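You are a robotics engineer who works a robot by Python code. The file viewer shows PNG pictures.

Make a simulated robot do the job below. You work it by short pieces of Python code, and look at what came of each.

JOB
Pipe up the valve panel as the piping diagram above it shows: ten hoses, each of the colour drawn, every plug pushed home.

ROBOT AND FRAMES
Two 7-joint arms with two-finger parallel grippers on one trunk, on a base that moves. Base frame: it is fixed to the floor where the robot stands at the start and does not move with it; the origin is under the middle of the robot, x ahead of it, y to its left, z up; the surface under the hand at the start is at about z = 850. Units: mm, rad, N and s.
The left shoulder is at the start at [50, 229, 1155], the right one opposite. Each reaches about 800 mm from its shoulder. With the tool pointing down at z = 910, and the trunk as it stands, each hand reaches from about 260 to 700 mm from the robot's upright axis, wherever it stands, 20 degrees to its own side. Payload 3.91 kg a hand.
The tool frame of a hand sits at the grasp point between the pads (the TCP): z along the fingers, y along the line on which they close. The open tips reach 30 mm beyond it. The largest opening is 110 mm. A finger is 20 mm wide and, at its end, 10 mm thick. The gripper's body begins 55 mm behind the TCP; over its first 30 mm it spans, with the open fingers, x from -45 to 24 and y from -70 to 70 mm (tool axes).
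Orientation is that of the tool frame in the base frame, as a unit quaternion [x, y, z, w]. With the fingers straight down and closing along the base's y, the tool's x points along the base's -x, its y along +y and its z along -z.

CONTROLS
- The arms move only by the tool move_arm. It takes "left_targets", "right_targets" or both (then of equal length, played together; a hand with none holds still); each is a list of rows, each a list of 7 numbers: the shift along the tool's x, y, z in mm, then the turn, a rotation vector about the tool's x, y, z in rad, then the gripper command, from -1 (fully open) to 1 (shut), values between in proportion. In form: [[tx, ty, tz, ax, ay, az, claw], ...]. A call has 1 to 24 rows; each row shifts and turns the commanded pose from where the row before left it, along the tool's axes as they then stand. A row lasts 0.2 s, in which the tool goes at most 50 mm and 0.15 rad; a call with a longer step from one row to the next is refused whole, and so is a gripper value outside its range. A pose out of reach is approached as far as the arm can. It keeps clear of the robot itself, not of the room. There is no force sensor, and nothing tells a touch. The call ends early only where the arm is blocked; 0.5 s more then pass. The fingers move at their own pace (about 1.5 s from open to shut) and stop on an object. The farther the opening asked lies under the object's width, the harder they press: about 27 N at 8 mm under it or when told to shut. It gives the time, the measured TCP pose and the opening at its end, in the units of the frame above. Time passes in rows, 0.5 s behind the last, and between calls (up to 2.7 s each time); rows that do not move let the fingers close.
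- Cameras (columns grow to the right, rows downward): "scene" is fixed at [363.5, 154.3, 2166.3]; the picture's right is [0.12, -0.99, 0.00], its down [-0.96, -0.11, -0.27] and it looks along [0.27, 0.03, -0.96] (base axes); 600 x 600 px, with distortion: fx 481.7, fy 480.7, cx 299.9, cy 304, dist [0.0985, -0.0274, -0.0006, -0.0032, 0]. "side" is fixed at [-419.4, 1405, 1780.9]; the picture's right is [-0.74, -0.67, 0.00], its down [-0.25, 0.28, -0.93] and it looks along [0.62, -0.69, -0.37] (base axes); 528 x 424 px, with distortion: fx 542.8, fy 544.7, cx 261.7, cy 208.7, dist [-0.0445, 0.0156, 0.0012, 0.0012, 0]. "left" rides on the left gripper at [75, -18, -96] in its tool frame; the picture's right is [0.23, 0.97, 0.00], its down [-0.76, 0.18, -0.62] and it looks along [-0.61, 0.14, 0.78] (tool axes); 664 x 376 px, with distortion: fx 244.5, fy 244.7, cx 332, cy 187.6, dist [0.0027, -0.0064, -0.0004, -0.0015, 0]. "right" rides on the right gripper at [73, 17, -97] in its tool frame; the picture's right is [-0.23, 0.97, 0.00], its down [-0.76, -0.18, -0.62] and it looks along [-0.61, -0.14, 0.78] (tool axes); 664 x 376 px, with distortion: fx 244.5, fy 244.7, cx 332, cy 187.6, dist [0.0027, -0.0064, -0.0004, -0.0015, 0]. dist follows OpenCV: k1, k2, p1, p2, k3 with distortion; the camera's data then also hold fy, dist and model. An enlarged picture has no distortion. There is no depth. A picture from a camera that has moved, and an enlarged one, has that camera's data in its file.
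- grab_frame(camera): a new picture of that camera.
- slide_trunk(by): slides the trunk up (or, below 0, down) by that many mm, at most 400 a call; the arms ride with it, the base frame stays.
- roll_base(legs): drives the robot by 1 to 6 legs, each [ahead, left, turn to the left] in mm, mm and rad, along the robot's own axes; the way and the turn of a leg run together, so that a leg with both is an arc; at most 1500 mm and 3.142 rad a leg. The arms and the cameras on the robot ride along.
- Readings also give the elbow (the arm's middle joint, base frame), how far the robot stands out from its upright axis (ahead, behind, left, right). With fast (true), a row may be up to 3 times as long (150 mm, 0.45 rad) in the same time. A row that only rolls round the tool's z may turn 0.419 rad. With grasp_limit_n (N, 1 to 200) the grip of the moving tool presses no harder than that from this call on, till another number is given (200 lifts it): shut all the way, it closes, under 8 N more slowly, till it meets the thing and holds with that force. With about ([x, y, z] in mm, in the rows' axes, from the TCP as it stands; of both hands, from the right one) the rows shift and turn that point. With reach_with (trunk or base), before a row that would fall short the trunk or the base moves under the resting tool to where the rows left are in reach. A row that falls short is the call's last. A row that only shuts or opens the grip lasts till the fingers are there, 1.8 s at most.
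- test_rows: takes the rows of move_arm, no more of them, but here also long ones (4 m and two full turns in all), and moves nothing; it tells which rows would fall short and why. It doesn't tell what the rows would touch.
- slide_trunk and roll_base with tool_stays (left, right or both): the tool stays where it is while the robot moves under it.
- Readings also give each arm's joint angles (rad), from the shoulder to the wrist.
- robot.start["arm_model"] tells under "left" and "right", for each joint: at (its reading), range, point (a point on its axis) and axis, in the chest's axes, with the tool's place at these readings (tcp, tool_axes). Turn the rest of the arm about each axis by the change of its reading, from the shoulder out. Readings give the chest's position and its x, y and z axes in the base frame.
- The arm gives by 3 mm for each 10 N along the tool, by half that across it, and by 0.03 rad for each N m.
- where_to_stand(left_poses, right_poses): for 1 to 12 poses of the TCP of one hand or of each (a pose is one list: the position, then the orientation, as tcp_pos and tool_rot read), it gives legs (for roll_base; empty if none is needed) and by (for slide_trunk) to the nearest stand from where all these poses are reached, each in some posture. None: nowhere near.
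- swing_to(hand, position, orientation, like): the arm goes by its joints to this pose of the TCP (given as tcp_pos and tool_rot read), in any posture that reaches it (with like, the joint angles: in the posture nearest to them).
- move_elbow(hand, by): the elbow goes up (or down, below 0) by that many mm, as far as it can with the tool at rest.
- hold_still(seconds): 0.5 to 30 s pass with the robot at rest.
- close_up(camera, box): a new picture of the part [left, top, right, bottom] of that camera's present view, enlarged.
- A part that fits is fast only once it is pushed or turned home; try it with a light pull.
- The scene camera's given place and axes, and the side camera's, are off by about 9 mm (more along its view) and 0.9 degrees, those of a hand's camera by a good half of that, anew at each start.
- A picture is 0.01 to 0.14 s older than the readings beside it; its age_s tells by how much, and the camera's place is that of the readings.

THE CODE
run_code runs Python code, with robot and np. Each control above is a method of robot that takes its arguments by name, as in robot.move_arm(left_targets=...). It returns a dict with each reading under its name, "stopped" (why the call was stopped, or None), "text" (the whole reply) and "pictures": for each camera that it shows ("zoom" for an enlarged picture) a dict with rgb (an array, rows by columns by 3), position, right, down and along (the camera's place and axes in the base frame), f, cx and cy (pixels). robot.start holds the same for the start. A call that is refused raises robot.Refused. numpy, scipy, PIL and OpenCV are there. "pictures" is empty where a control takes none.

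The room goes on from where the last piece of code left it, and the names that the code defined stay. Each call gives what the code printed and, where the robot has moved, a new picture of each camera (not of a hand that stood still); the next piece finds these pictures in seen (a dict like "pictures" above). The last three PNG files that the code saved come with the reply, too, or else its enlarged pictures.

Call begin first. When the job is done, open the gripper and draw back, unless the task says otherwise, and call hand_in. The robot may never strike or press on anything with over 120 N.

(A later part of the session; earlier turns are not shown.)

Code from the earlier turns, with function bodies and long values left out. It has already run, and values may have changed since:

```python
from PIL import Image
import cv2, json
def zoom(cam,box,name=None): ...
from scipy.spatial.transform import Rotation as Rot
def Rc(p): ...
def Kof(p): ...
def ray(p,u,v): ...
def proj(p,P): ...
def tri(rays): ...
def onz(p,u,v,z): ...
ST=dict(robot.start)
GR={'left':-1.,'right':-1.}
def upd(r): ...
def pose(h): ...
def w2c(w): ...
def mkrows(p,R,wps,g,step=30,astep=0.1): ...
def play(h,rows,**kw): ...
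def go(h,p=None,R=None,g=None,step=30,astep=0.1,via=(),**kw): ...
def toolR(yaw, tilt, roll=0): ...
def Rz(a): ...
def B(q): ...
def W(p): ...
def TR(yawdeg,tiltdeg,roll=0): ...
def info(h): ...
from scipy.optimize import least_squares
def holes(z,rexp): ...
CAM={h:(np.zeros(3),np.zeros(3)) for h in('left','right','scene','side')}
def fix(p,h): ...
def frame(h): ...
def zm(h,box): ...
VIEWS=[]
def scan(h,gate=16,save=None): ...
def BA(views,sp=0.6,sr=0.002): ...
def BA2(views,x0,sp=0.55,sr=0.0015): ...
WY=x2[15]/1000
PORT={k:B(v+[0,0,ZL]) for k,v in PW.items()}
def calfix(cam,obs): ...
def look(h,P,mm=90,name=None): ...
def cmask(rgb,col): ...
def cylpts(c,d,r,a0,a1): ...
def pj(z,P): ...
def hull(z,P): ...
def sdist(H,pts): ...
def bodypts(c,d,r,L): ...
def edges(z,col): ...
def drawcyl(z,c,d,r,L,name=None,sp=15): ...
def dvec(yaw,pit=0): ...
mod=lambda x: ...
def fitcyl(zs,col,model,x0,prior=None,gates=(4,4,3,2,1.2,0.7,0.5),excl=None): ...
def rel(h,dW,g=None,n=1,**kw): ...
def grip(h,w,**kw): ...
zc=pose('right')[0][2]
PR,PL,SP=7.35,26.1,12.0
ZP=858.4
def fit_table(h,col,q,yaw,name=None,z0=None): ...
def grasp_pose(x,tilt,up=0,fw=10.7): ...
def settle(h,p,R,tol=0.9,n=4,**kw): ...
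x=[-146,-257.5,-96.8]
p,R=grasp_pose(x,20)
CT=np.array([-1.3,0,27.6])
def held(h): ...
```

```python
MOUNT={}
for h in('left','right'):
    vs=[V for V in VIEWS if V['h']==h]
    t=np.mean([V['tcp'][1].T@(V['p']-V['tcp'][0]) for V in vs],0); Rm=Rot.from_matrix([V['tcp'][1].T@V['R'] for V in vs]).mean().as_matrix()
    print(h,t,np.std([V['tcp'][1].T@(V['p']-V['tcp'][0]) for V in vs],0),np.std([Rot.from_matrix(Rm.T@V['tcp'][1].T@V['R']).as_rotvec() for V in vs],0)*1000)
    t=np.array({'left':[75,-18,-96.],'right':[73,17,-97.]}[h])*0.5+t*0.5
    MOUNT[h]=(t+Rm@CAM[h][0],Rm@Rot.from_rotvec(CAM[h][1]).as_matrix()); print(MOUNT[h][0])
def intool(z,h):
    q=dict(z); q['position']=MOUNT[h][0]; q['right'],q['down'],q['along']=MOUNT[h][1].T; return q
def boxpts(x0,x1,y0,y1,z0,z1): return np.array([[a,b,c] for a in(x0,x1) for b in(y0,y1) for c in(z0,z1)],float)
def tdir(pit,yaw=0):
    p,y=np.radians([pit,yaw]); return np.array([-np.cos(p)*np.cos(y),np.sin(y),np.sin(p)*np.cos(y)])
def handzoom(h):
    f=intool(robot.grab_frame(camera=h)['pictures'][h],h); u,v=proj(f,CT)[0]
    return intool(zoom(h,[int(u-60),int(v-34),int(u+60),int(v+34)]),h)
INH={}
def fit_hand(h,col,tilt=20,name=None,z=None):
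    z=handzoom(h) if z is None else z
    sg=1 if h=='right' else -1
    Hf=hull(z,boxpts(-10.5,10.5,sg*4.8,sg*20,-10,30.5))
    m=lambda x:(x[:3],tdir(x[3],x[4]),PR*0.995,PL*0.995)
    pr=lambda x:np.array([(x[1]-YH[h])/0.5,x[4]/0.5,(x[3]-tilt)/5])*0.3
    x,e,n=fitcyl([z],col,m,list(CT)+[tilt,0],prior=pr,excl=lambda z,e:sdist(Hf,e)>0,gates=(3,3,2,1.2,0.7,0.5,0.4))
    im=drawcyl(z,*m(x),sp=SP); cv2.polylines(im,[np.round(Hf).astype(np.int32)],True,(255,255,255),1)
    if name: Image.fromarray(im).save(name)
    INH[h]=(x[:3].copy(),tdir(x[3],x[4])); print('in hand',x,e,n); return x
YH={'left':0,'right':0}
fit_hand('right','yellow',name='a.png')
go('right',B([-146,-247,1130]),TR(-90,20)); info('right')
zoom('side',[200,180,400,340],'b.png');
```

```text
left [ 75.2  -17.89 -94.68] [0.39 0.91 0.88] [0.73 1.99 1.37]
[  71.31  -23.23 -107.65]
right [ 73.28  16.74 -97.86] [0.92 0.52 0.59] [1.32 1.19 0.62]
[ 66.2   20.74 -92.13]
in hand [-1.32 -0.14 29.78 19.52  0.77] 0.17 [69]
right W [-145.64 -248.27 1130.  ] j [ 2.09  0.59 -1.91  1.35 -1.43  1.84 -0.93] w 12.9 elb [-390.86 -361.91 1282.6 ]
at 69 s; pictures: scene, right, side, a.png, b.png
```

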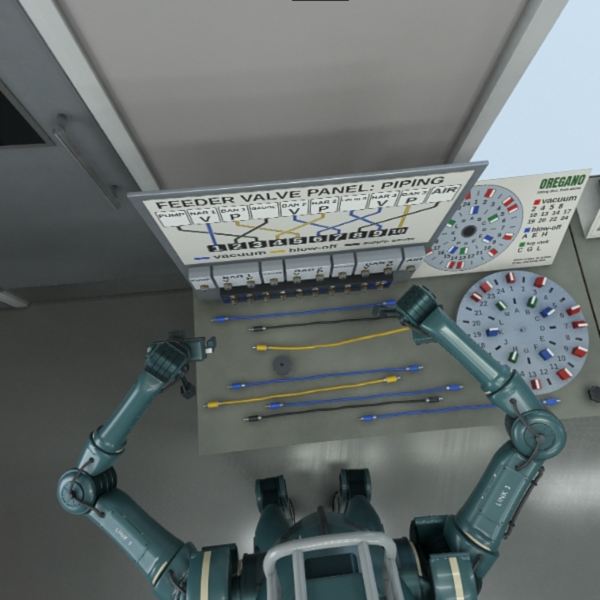

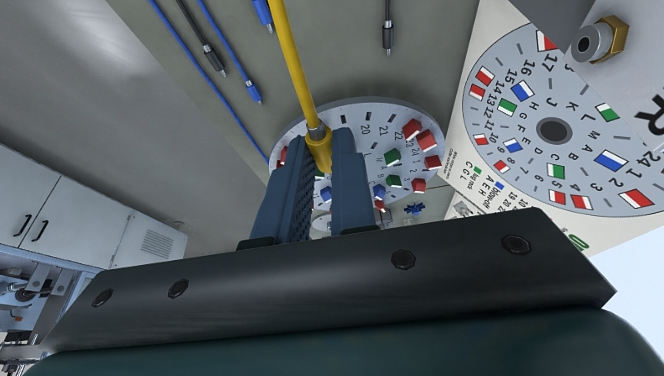

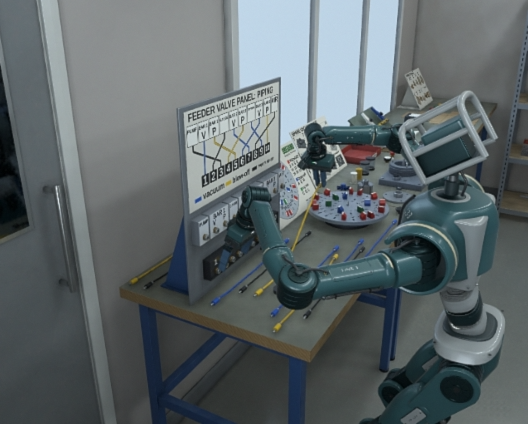

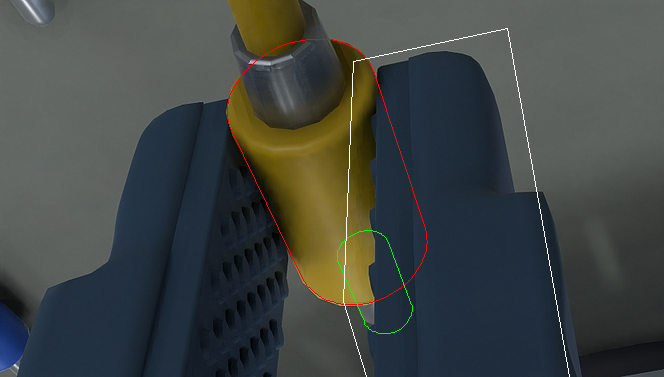

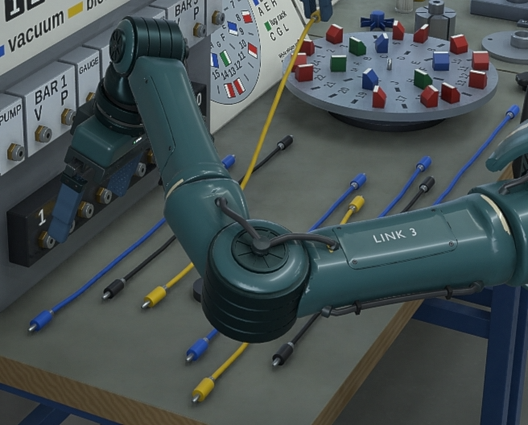

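```python
go('left',B([-250,380,1150]),TR(0,25))
go('right',B([-150,-300,1300]),TR(-75,42),via=[(B([-150,-300,1200]),TR(-90,25))]); info('right')
zoom('side',[200,130,430,340],'a.png')
go('right',B([-170,-260,1330]),TR(0,45)); info('right')
zoom('side',[200,130,430,340],'b.png');
```

```text
right W [-150.08 -299.42 1300.9 ] j [ 2.44  0.46 -2.12  1.19 -1.59  1.94 -1.48] w 12.9 elb [-435.04 -322.04 1367.8 ]
right W [-169.58 -260.04 1329.9 ] j [ 2.54  0.91 -1.85  1.63 -1.46  1.42 -2.46] w 12.9 elb [-504.94 -435.14 1324.3 ]
at 77 s; pictures: scene, right, left, side, a.png, b.png
```

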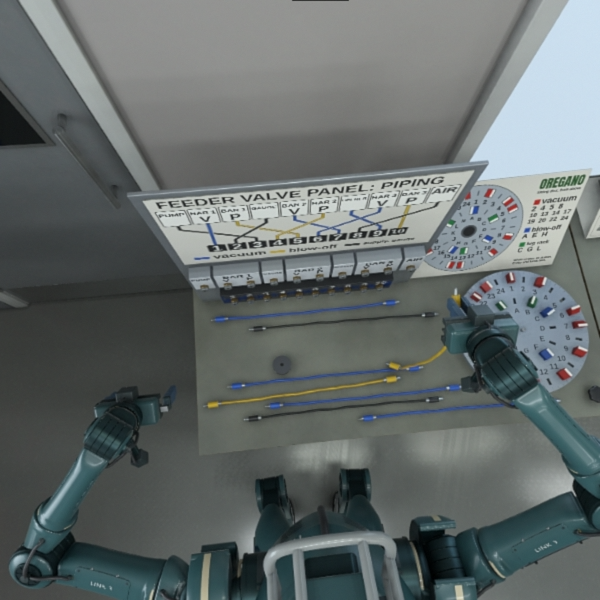

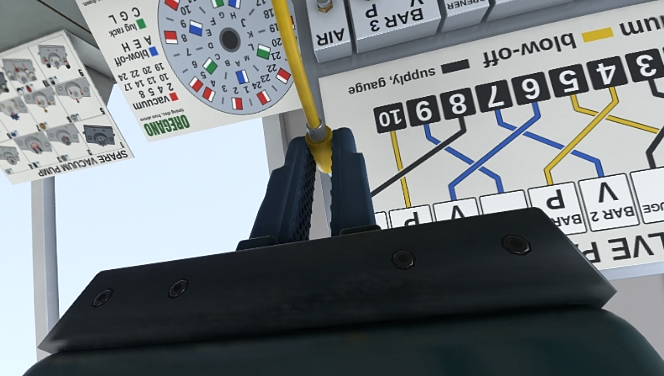

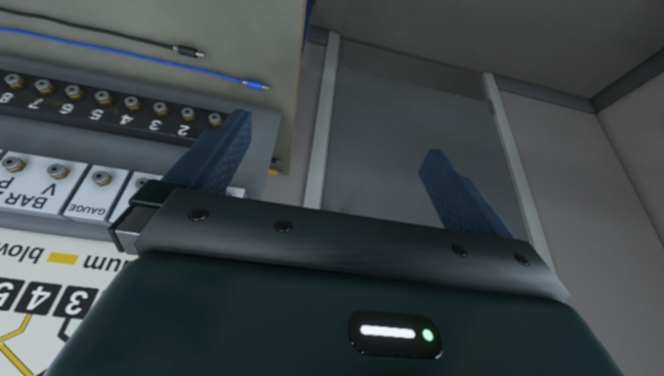

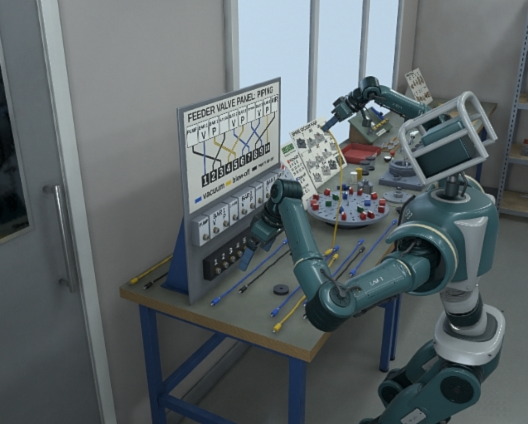

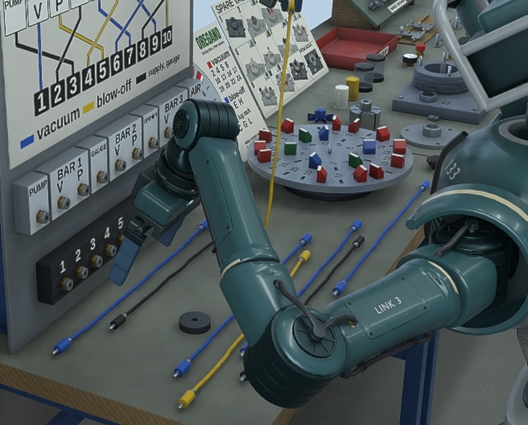

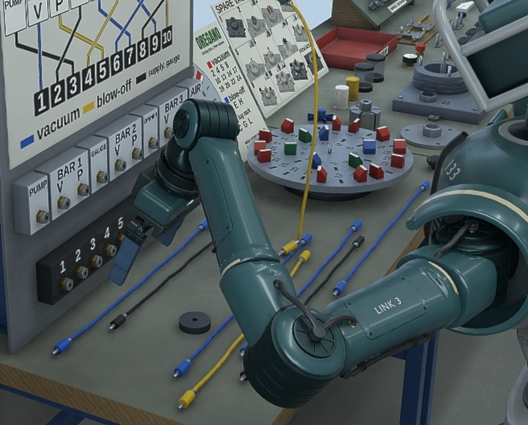

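```python
go('right',B([-160,-240,1420]),TR(0,60)); info('right')
go('right',B([-250,-410,1420]),TR(0,60),step=20); info('right')
upd(robot.hold_still(seconds=1.5))
za=zoom('side',[280,100,440,280],'a.png'); zb=zoom('scene',[400,300,560,460],'b.png')
```

```text
right W [-159.31 -241.12 1418.2 ] j [ 2.6   0.81 -1.8   1.52 -1.57  1.33 -2.44] w 12.9 elb [-502.99 -412.62 1349.3 ]
right W [-250.29 -409.24 1421.3 ] j [ 2.68  1.21 -1.65  1.52 -1.54  1.54 -2.82] w 12.9 elb [-566.88 -484.13 1267.8 ]
at 83 s; pictures: scene, right, side, a.png, b.png
```

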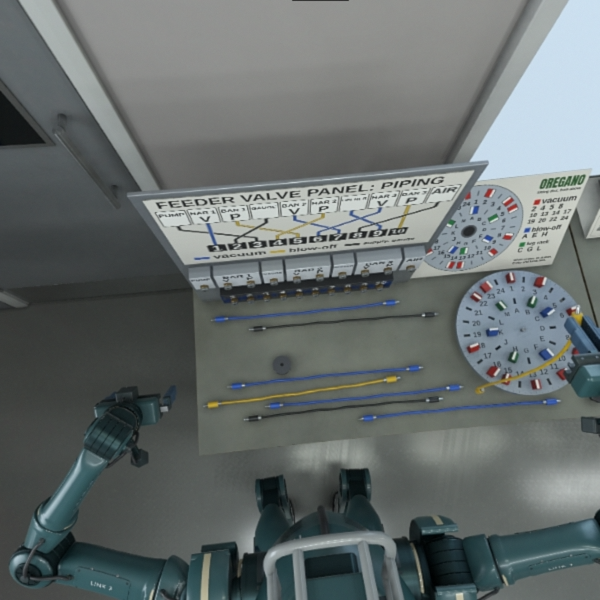

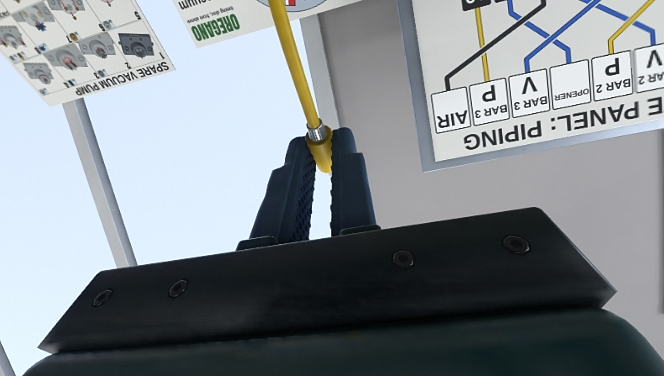

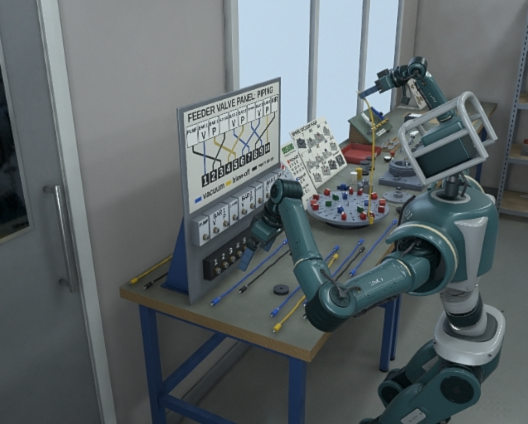

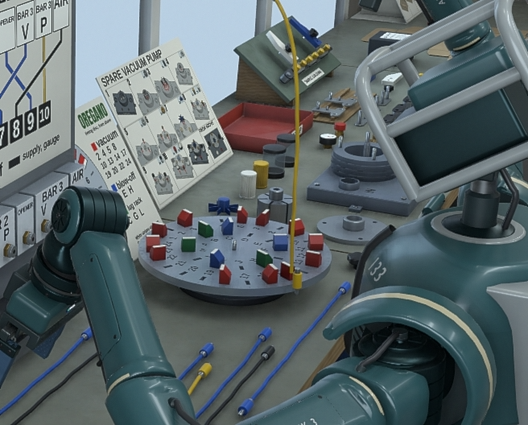

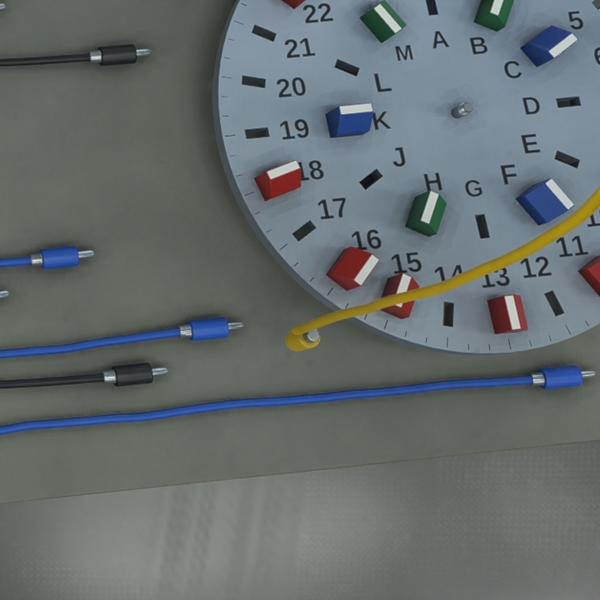

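```python
P,e=tri([ray(fix(za,'side'),297,281),ray(fix(zb,'scene'),303,340)]); print(W(P),e, W(held('right')))
def plug_pose(h,q,R):
    # TCP position that puts the held plug's centre at W point q
    return B(q)-R@INH[h][0]
off=W(P)-W(held('right')); print(off)
tgt=np.array([-300,-405,878.])
R=TR(0,60); go('right',plug_pose('right',tgt-off+[0,0,25],R),R,step=12)
upd(robot.hold_still(seconds=1))
go('right',plug_pose('right',tgt-off+[0,0,-2],R),R,step=8)
q0=tgt-off
R1=TR(0,50);R2=TR(0,30);R3=TR(0,20)
go('right',plug_pose('right',[-70,-215,975],R3),R3,via=[(plug_pose('right',q0+[50,55,-40],R1),R1),(plug_pose('right',[-130,-275,1130],R2),R2)],step=15); info('right')
zoom('scene',[340,270,540,470],'a.png');
```

```text
[-299.54 -412.25  939.33] [np.float64(7.918136756146334), np.float64(7.918136756146224)] [-225.54 -409.06 1408.3 ]
[ -74.     -3.19 -468.97]
right W [ -80.73 -214.48 1004.1 ] j [ 1.88  0.71 -1.95  1.48 -1.57  1.15 -2.38] w 12.9 elb [-386.58 -390.02 1222.8 ]
at 97 s; pictures: scene, right, side, a.png
```

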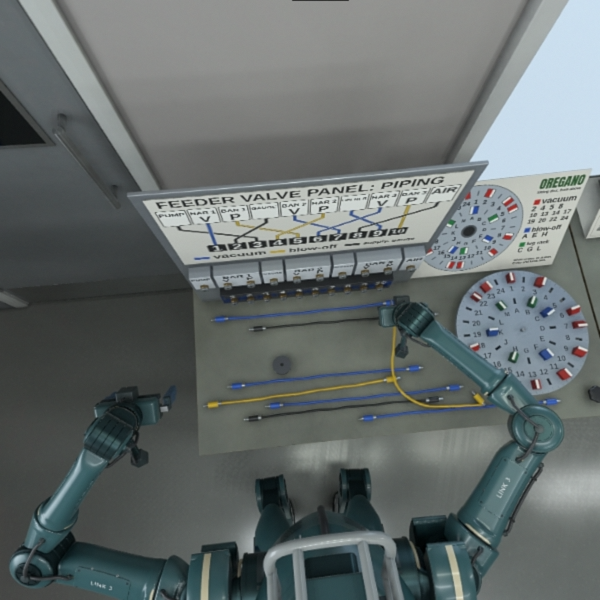

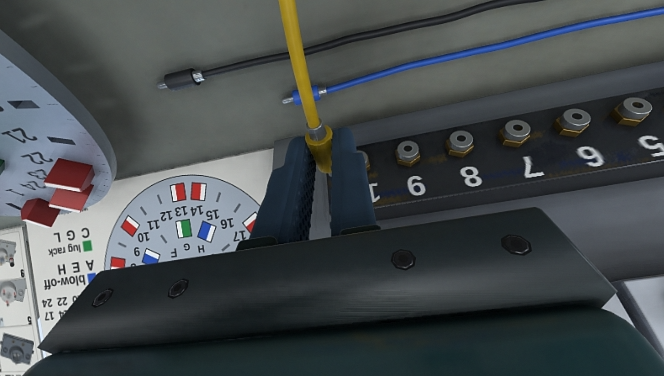

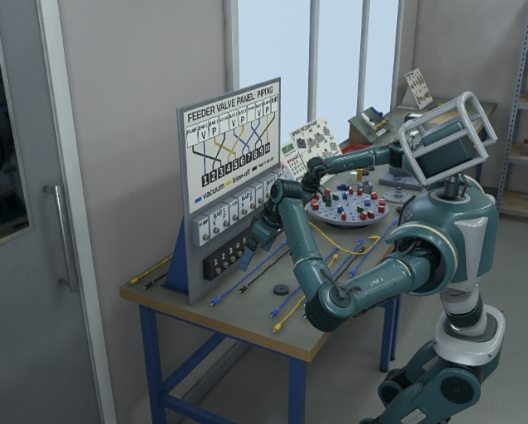

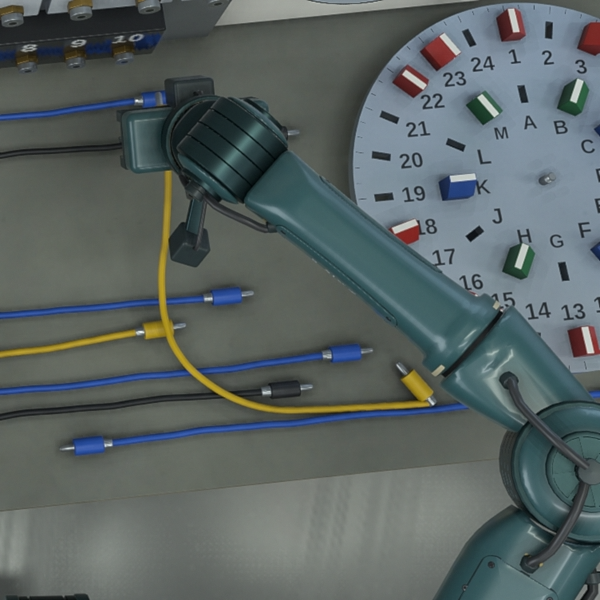

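```python
go('left',B([-200,300,1080]),TR(0,0)); 
go('left',B([-200,300,1080]),TR(270,0),via=[(B([-200,300,1080]),TR(90,0)),(B([-200,300,1080]),TR(180,0))],astep=0.14); info('left')
go('left',B([-115,90,1040]),TR(272,45)); info('left')
xh=fit_hand('right','yellow',name='a.png')
zo=look('left',held('right'),mm=150,name='b.png')
zo2=look('left',held('right')+[0,0,70],mm=420,name='c.png')
```

```text
left W [-199.09  301.76 1081.9 ] j [ 1.75  0.92 -1.46  1.67 -1.43  1.81  2.35] w 109.9 elb [-416.41  491.   1197.9 ]
OFF left [-0.37 -3.02  0.5 ] 0.007
left W [-116.02   87.13 1040.5 ] j [ 1.42  0.58 -1.28  1.35 -1.17  1.2   2.29] w 109.9 elb [-350.07  408.07 1126.  ]
in hand [-1.69  0.05 30.44 16.93  2.72] 0.26 [75]
at 108 s; pictures: scene, left, side, a.png, b.png, c.png
```

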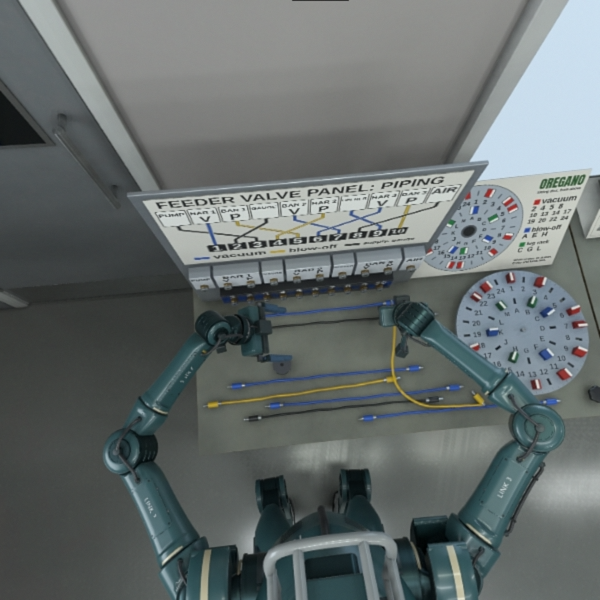

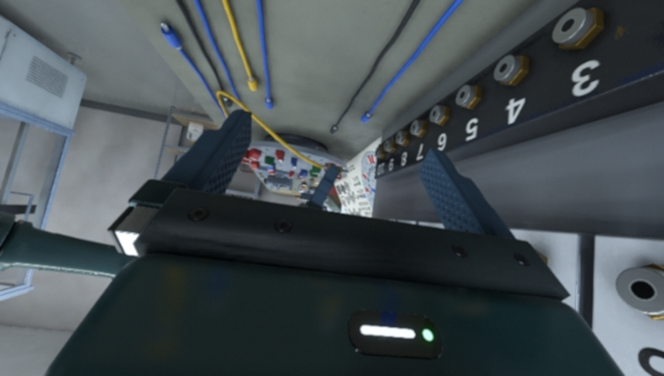

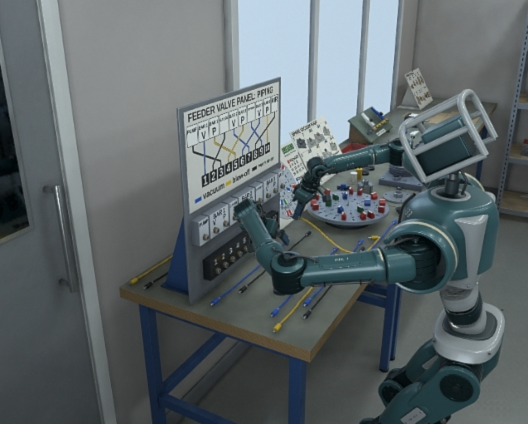

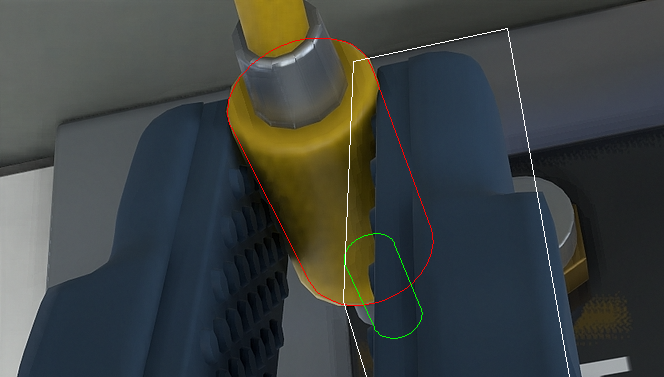

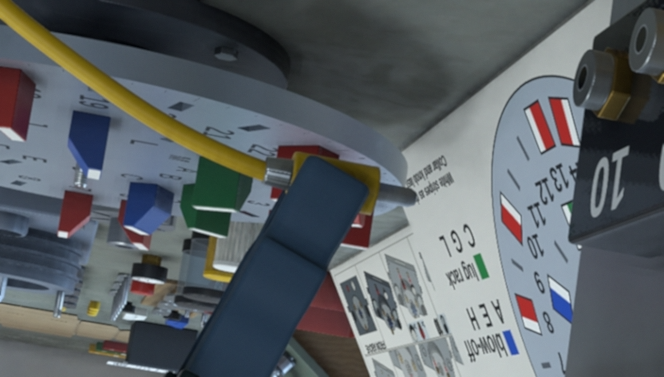

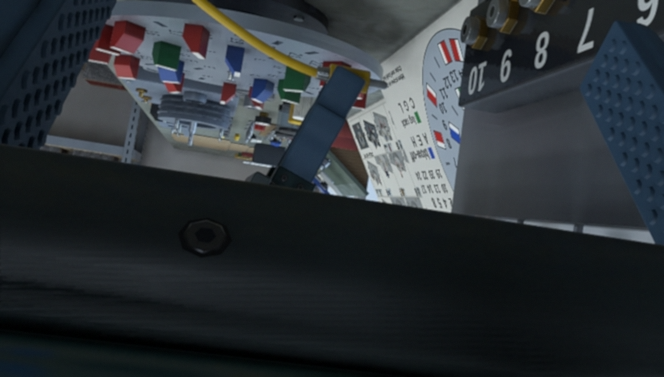

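```python
def on_tool_plane(z,u,v,h,y=0):
    p,R=pose(h); o,d=ray(z,u,v); o=R.T@(o-p); d=R.T@d; return o+d*(y-o[1])/d[1]
tip=on_tool_plane(zo,417,198,'right'); fer=on_tool_plane(zo,266,170,'right')
d=(tip-fer)/np.linalg.norm(tip-fer); print(tip,fer,np.linalg.norm(tip-fer),np.degrees(np.arctan2(d[2],-d[0])),'centre',tip-d*25)
for u,v in [(312,155),(363,178),(268,236),(330,268)]: print(on_tool_plane(zo,u,v,'right',12))
Image.fromarray(cv2.resize(zo['rgb'][120:240,240:450],None,fx=4,fy=4,interpolation=cv2.INTER_CUBIC)).save('a.png')
go('left',B([-115,60,1150]),TR(272,65)); info('left')
zo2=look('left',held('right')+[0,0,110],mm=520)
im=zo2['rgb'].copy(); p,R=pose('right')
for xx in(-45,0,24):
    uv=pj(zo2,np.array([p+R@[xx,0,zz] for zz in(-55,-85,-120,-150,-190)]))
    for u,v in uv: cv2.circle(im,(int(u),int(v)),2,(255,0,0),-1)
Image.fromarray(im[::-1,::-1]).save('b.png')
```

```text
[-25.62   0.    38.53] [18.48  0.   22.11] 47.054816570936964 20.427876881927 centre [-2.19  0.   29.8 ]
[ 9.43 12.   30.21]
[-6.99 12.   32.11]
[ 8.94 12.    2.71]
[-11.41  12.     3.78]
OFF left [ 1.2   1.96 -2.2 ] 0.007
left W [-113.41   61.65 1147.8 ] j [ 1.43  0.55 -1.1   1.33 -0.97  1.12  2.28] w 109.9 elb [-349.73  405.03 1130.4 ]
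at 109 s; pictures: scene, left, side, a.png, b.png
```

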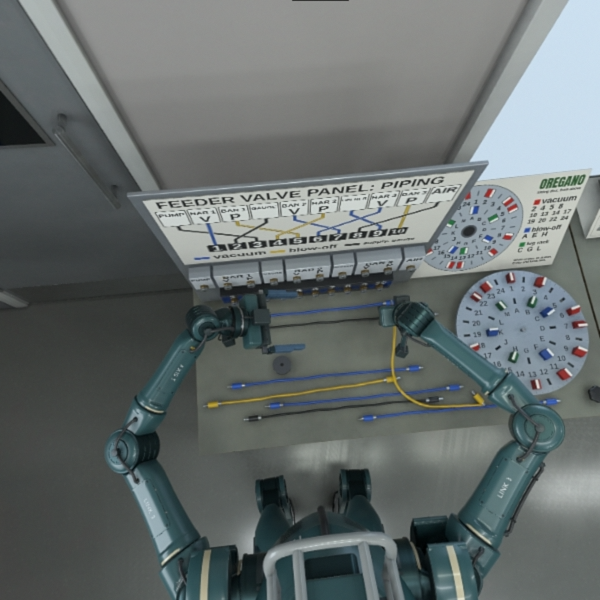

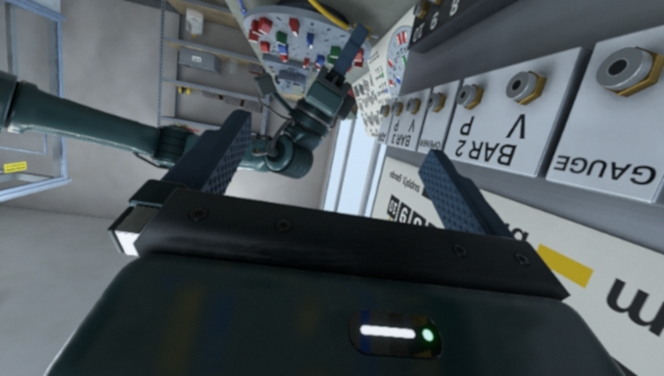

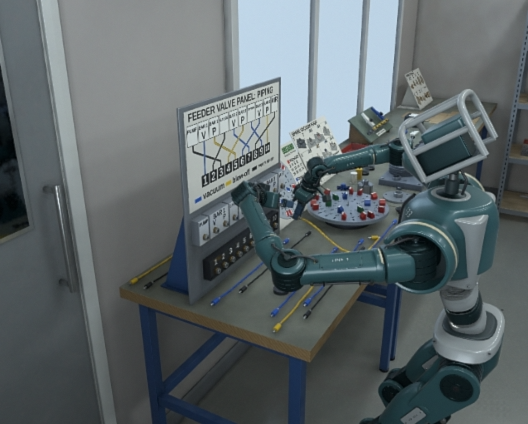

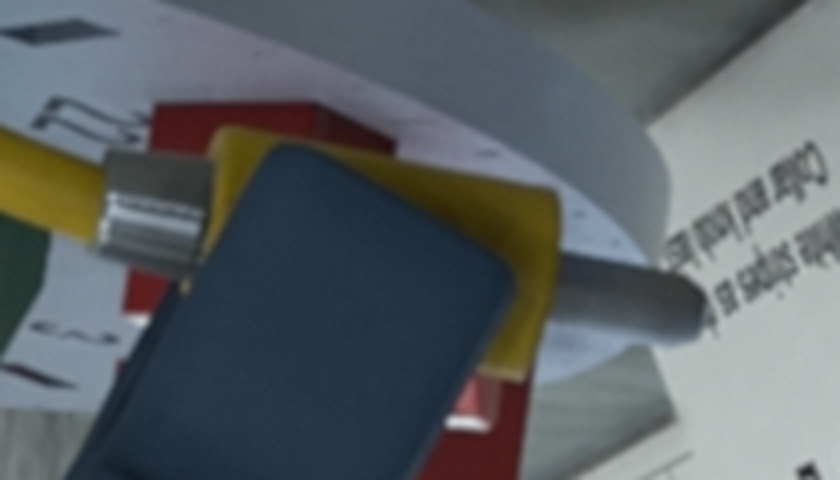

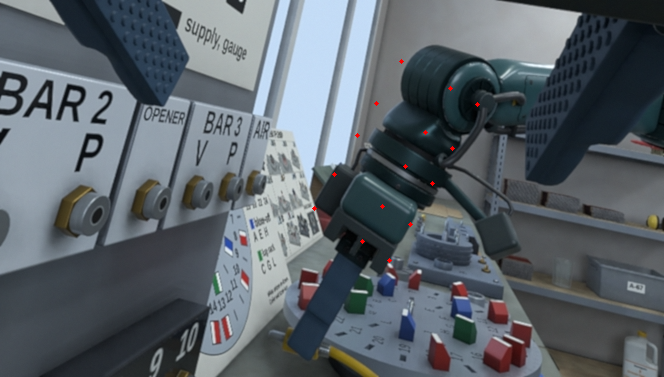

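```python
USED=set()
def locate(h,port,verbose=True):
    # camera pose from readings, refined on the free port holes near the target
    f=frame(h); free=[k for k in PORT if k not in USED and np.linalg.norm(PORT[k]-PORT[port])<150]
    P=np.array([PORT[k] for k in free]); uv=proj(f,P); dep=(P-f['position'])@f['along']; obs={}
    todo=[i for i in range(len(free)) if dep[i]>50 and 15<uv[i,0]<650 and 10<uv[i,1]<235]
    while todo:
        i=min(todo,key=lambda i:uv[i,0]); bw,bh=240,136; l=np.clip(uv[i,0]-30,0,664-bw)
        grp=[j for j in todo if uv[j,0]<max(l+bw-25,uv[i,0]+1) and abs(uv[j,1]-uv[i,1])<70]
        t=np.clip(np.mean([uv[grp,1].min(),uv[grp,1].max()])-bh/2,0,376-bh); z=zm(h,[l,t,l+bw,t+bh])
        for x_,y_,r,_ in holes(z,3.2*z['f']/np.mean(dep[grp])):
            o,d=ray(z,x_,y_); e=np.linalg.norm(np.cross(P-o,d),axis=1); j=int(np.argmin(e))
            if e[j]<GATE[0]: obs[j]=((x_-z['cx'])/z['f'],(y_-z['cy'])/z['f'])
        todo=[j for j in todo if j not in grp]
    pt,Rt=pose(h); Rm=MOUNT[h][1]
    pc=0.5*(f['position']+pt+Rt@MOUNT[h][0]); Rcam=Rc(f); Rcam=Rcam@Rot.from_rotvec(0.5*Rot.from_matrix(Rcam.T@Rt@Rm).as_rotvec()).as_matrix()
    def res(x):
        o=[x[:3]/SIG[0],x[3:]/1.5]
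        if obs:
            q=(P[list(obs)]-pc-x[:3])@(Rcam@Rot.from_rotvec(x[3:]/1000).as_matrix()); o.append(((q[:,:2]/q[:,2:]-np.array(list(obs.values())))/0.001).ravel())
        return np.concatenate(o)
    s=least_squares(res,np.zeros(6),loss='soft_l1',f_scale=2); x=s.x
    Rcam=Rcam@Rot.from_rotvec(x[3:]/1000).as_matrix(); R=Rcam@Rm.T; p=pc+x[:3]-R@MOUNT[h][0]
    c,d=INH[h]; tipW=W(p+R@(c+d*(PL/2+SP)))-W(PORT[port]); dW=Rz(WY).T@R@d
    if verbose: print('holes',[free[j] for j in obs],'corr',Rz(WY).T@(p-pt),'tip-port',tipW,'dir deg',np.degrees(dW[1:]))
    return tipW,dW,p,R
GATE=[4];SIG=[0.8]
def ins_pose(h,port,gap,dz=0,ds=0):
    c,d=INH[h]; R=TR(0,np.degrees(np.arctan2(d[2],-d[0])))
    return B(W(PORT[port])+[-gap,ds,dz])-R@(c+d*(PL/2+SP)),R
INH['right']=(np.array([-1.7,0,29.6]),tdir(20))
go('left',B([-100,40,1000]),TR(272,45))
p,R=ins_pose('right',10,25); go('right',p,R,step=12)
p,R=ins_pose('right',10,10); go('right',p,R,step=5)
t,dW,_,_=locate('right',10)
zo=look('left',PORT[10],mm=120); Image.fromarray(zo['rgb'][::-1,::-1]).save('a.png')
Image.fromarray(handzoom('right')['rgb']).save('b.png')
```

```text
OFF left [ 0.8  -2.39  1.9 ] 0.006
holes [9, 8, 7] corr [-0.11 -0.29  0.69] tip-port [-9.46  0.96  0.35] dir deg [-0.28 -0.05]
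at 113 s; pictures: scene, right, left, side, a.png, b.png
```

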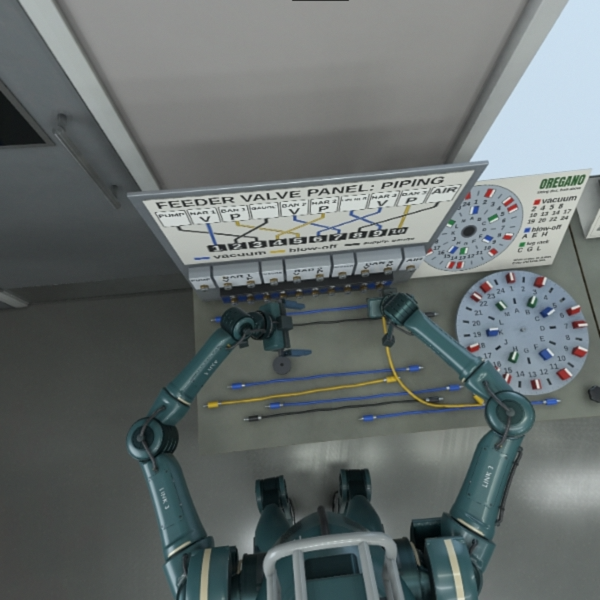

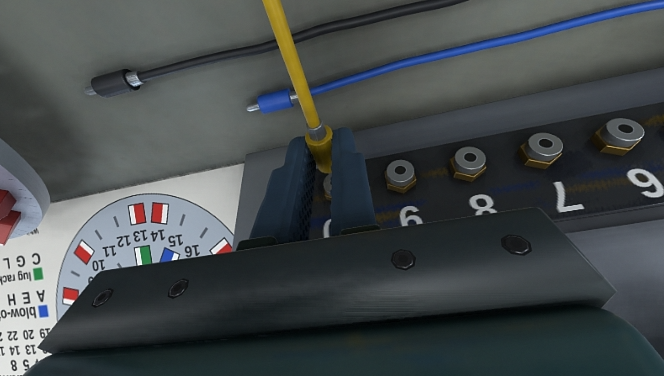

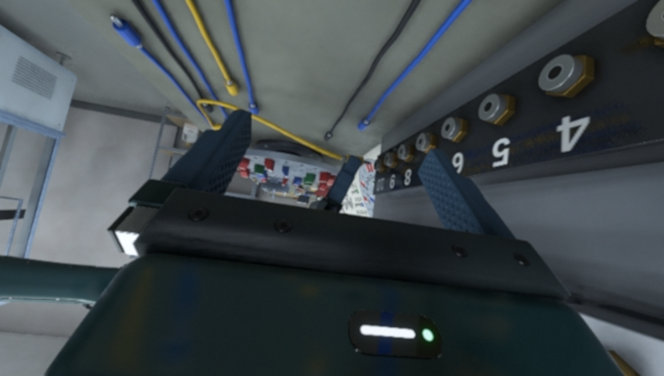

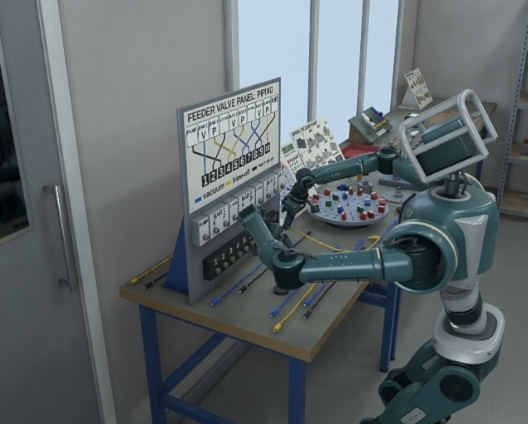

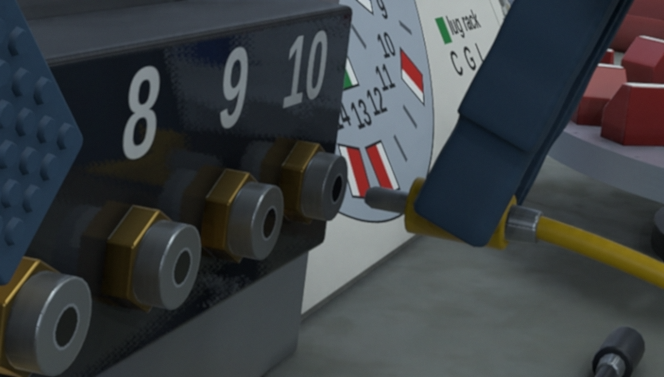

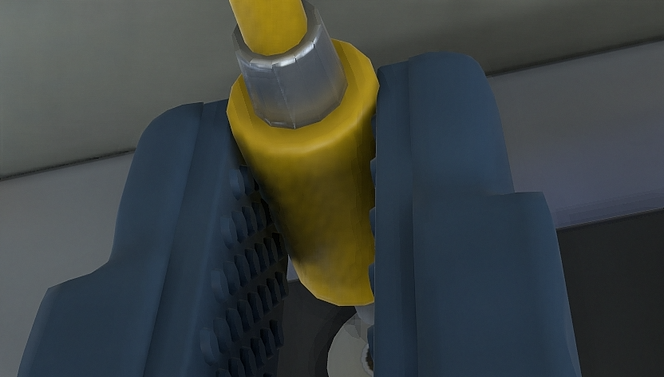

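```python
def on_s(z,u,v,s,flip=True):
    if flip: u=z['rgb'].shape[1]-1-u; v=z['rgb'].shape[0]-1-v
    o,d=ray(z,u,v); o=W(o); d=Rz(WY).T@d; return o+d*(s-o[1])/d[1]
print(on_s(zo,365,196,-197)-on_s(zo,338.5,189,-198), on_s(zo,338.5,189,-198))
rel('right',[7,-t[1],-t[2]],n=3)
t,dW,_,_=locate('right',10)
def obs(h,port,name,mm=100):
    z=look(h,PORT[port]+Rz(WY)@[-12,0,0],mm=mm); Image.fromarray(z['rgb'][::-1,::-1]).save(name); return z
zo=obs('left',10,'a.png')
```

```text
[-7.8   1.   -0.27] [  -1.68 -198.    934.77]
holes [8, 9, 7] corr [-0.24  0.86  1.5 ] tip-port [-1.89 -0.05  0.07] dir deg [-0.18 -0.02]
at 114 s; pictures: scene, right, side, a.png
```

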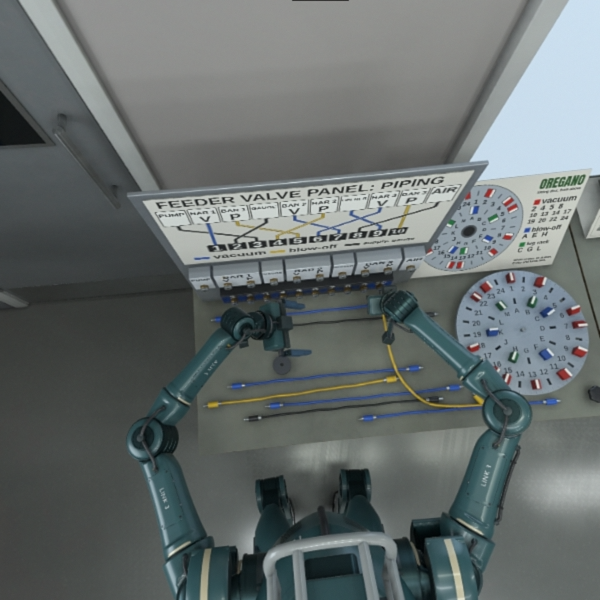

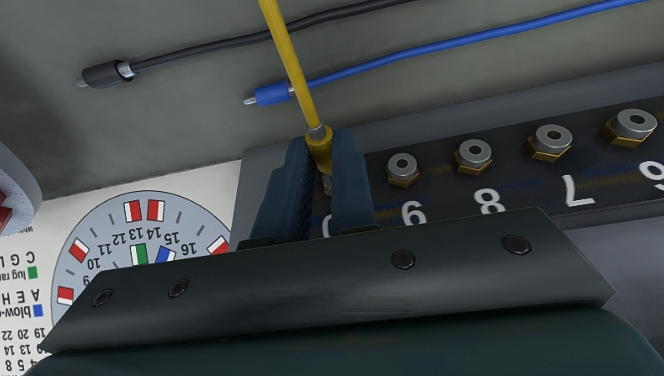

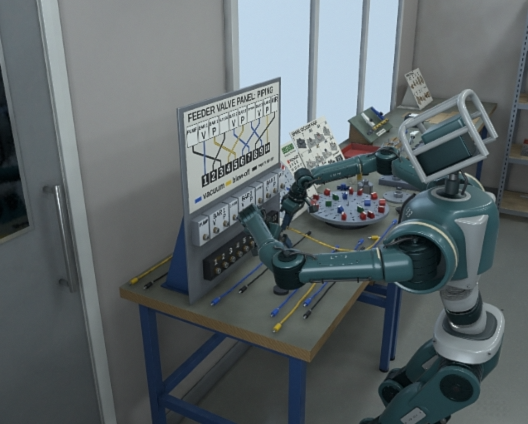

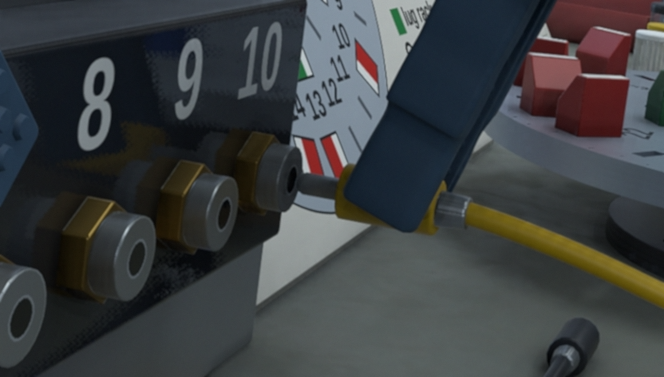

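```python
cmd=t[0]; ims=[]
for st in (4,3,3,2,2,2):
    rel('right',[st,0,0],n=2); cmd+=st; print('cmd %.1f'%cmd,end=' ')
    t,dW,_,_=locate('right',10)
    z=look('left',PORT[10]+Rz(WY)@[-12,0,0],mm=100); ims.append(z['rgb'][::-1,::-1][100:270,200:520])
    if cmd-t[0]>4.5: break
while len(ims)%2: ims.append(ims[-1]*0)
Image.fromarray(np.vstack([np.hstack(ims[i:i+2]) for i in range(0,len(ims),2)])).save('a.png')
```

```text
cmd 2.1 holes [8, 9, 7] corr [-0.12 -0.19  0.94] tip-port [1.94 0.37 0.59] dir deg [-0.08 -0.21]
cmd 5.1 holes [8, 9, 7] corr [0.29 0.01 0.56] tip-port [3.68 0.34 0.63] dir deg [-0.15 -0.34]
cmd 8.1 holes [8, 9, 7] corr [-0.01 -0.44  0.68] tip-port [6.34 0.38 0.64] dir deg [-0.09 -0.34]
cmd 10.1 holes [8, 9, 7] corr [0.08 0.46 0.71] tip-port [6.67 0.29 0.79] dir deg [-0.13 -0.48]
cmd 12.1 holes [8, 9, 7] corr [-0.36 -0.45  0.94] tip-port [7.86 0.41 0.58] dir deg [-0.12 -0.55]
cmd 14.1 holes [8, 9, 7] corr [0.07 0.87 1.27] tip-port [8.46 0.33 0.55] dir deg [-0.12 -0.79]
at 118 s; pictures: scene, right, side, a.png
```

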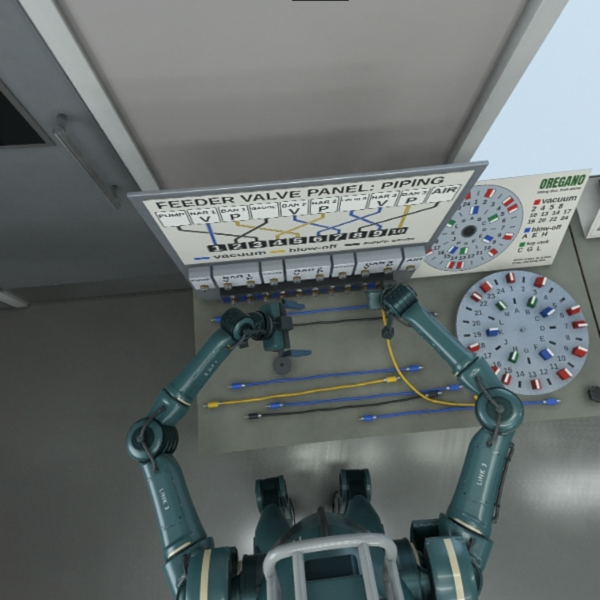

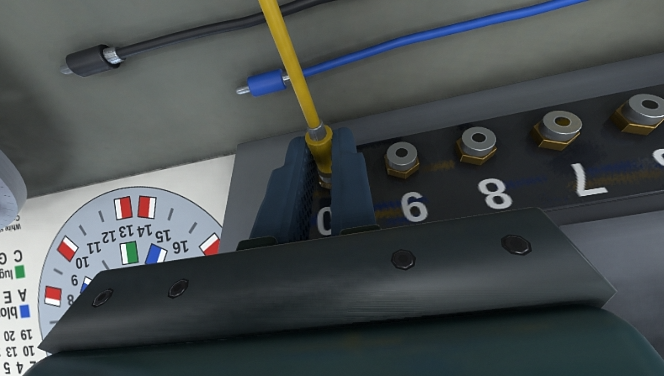

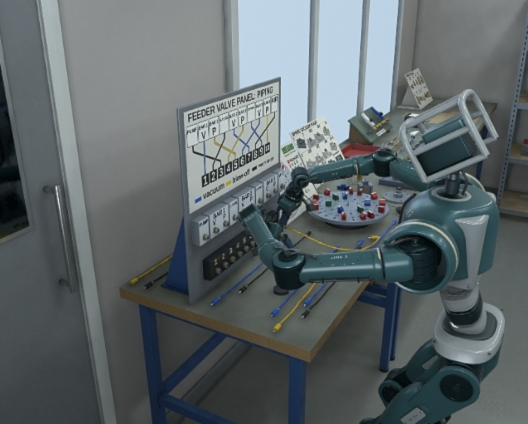

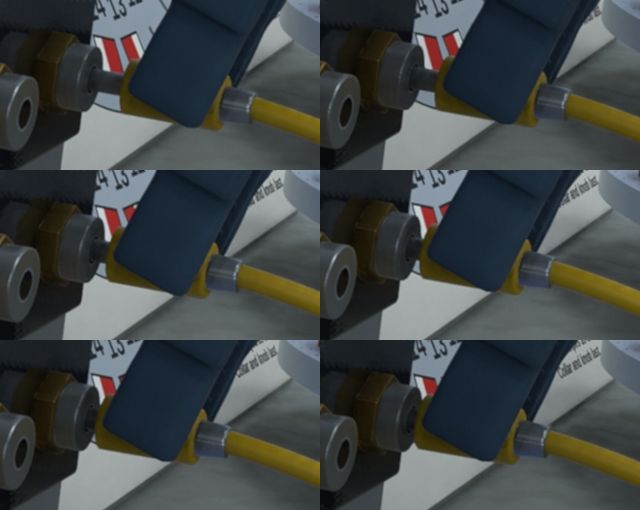

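```python
ims=[]
for st in (2,2,2,2):
    rel('right',[st,0,0],n=2); cmd+=st; print('cmd %.1f'%cmd,end=' ')
    t,dW,_,_=locate('right',10)
    z=look('left',PORT[10]+Rz(WY)@[-12,0,0],mm=100); ims.append(z['rgb'][::-1,::-1][100:270,200:520])
    if cmd-t[0]>9.5: break
while len(ims)%2: ims.append(ims[-1]*0)
Image.fromarray(np.vstack([np.hstack(ims[i:i+2]) for i in range(0,len(ims),2)])).resize((960,255*(len(ims)//2)),Image.BICUBIC).save('a.png')
Image.fromarray(handzoom('right')['rgb']).save('b.png')
```

```text
cmd 16.1 holes [8, 9, 7] corr [-1.24  0.21  1.09] tip-port [12.09  0.36  0.55] dir deg [-0.14 -0.67]
cmd 18.1 holes [8, 9, 7] corr [-1.11  0.21  0.91] tip-port [12.7   0.37  0.47] dir deg [-0.03 -0.67]
cmd 20.1 holes [8, 9, 7] corr [ 0.63 -0.53  0.72] tip-port [12.45  0.25  0.75] dir deg [-0.08 -0.88]
cmd 22.1 holes [8, 9, 7] corr [ 0.85 -0.49  0.65] tip-port [12.59  0.32  0.51] dir deg [-0.12 -1.3 ]
at 121 s; pictures: scene, right, side, a.png, b.png
```

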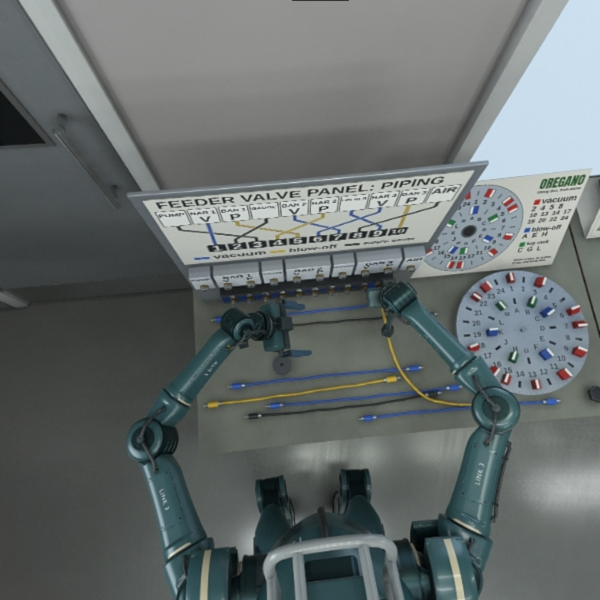

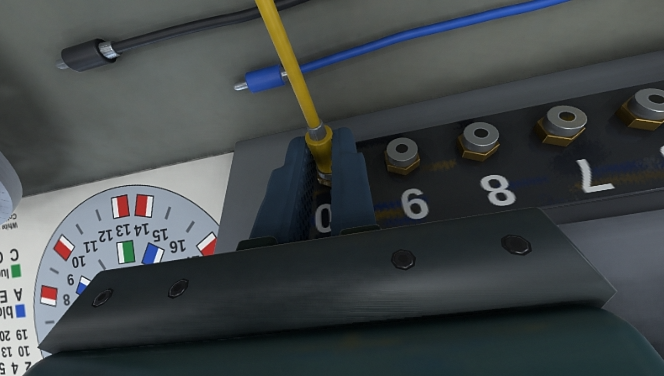

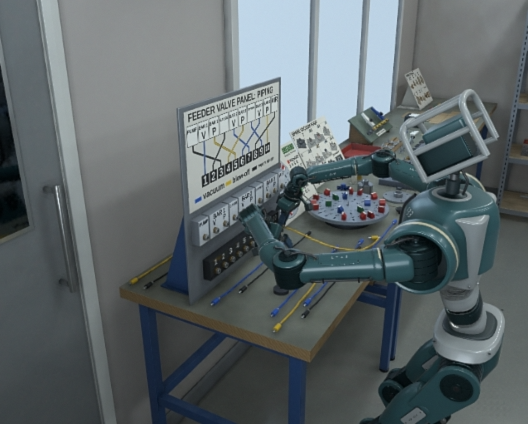

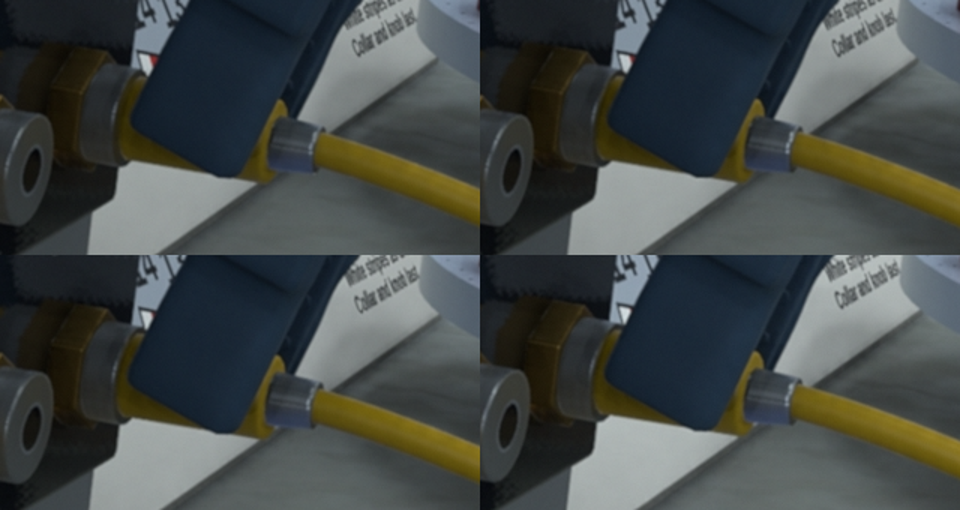

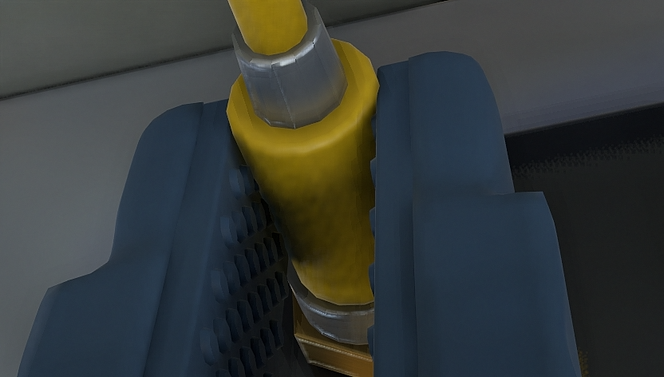

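```python
rel('right',[9.0-cmd,0,0],n=4); cmd=9.0; t,dW,_,_=locate('right',10)
rel('right',[3,0,0]); t,dW,_,_=locate('right',10)
grip('right',27)
rel('right',[-18,0,45],n=3); USED.add(10)
zo=obs('left',10,'a.png')
go('right',B([-220,-330,1120]),TR(0,20)); go('left',B([-200,300,1080]),TR(272,0))
look('scene',PORT[10],mm=200,name='b.png'); zoom('scene',[340,270,540,470],'c.png');
```

```text
holes [9, 8, 7] corr [-0.99 -0.6   0.69] tip-port [12.5   0.31  0.78] dir deg [-0.1   0.64]
holes [8, 9, 7] corr [-0.8  -0.66  0.53] tip-port [12.5   0.37  0.6 ] dir deg [0.   0.44]
OFF right [2.88 2.06 1.  ] 0.01
OFF left [-2.7   0.41  1.6 ] 0.006
at 129 s; pictures: scene, right, left, side, a.png, b.png, c.png
```

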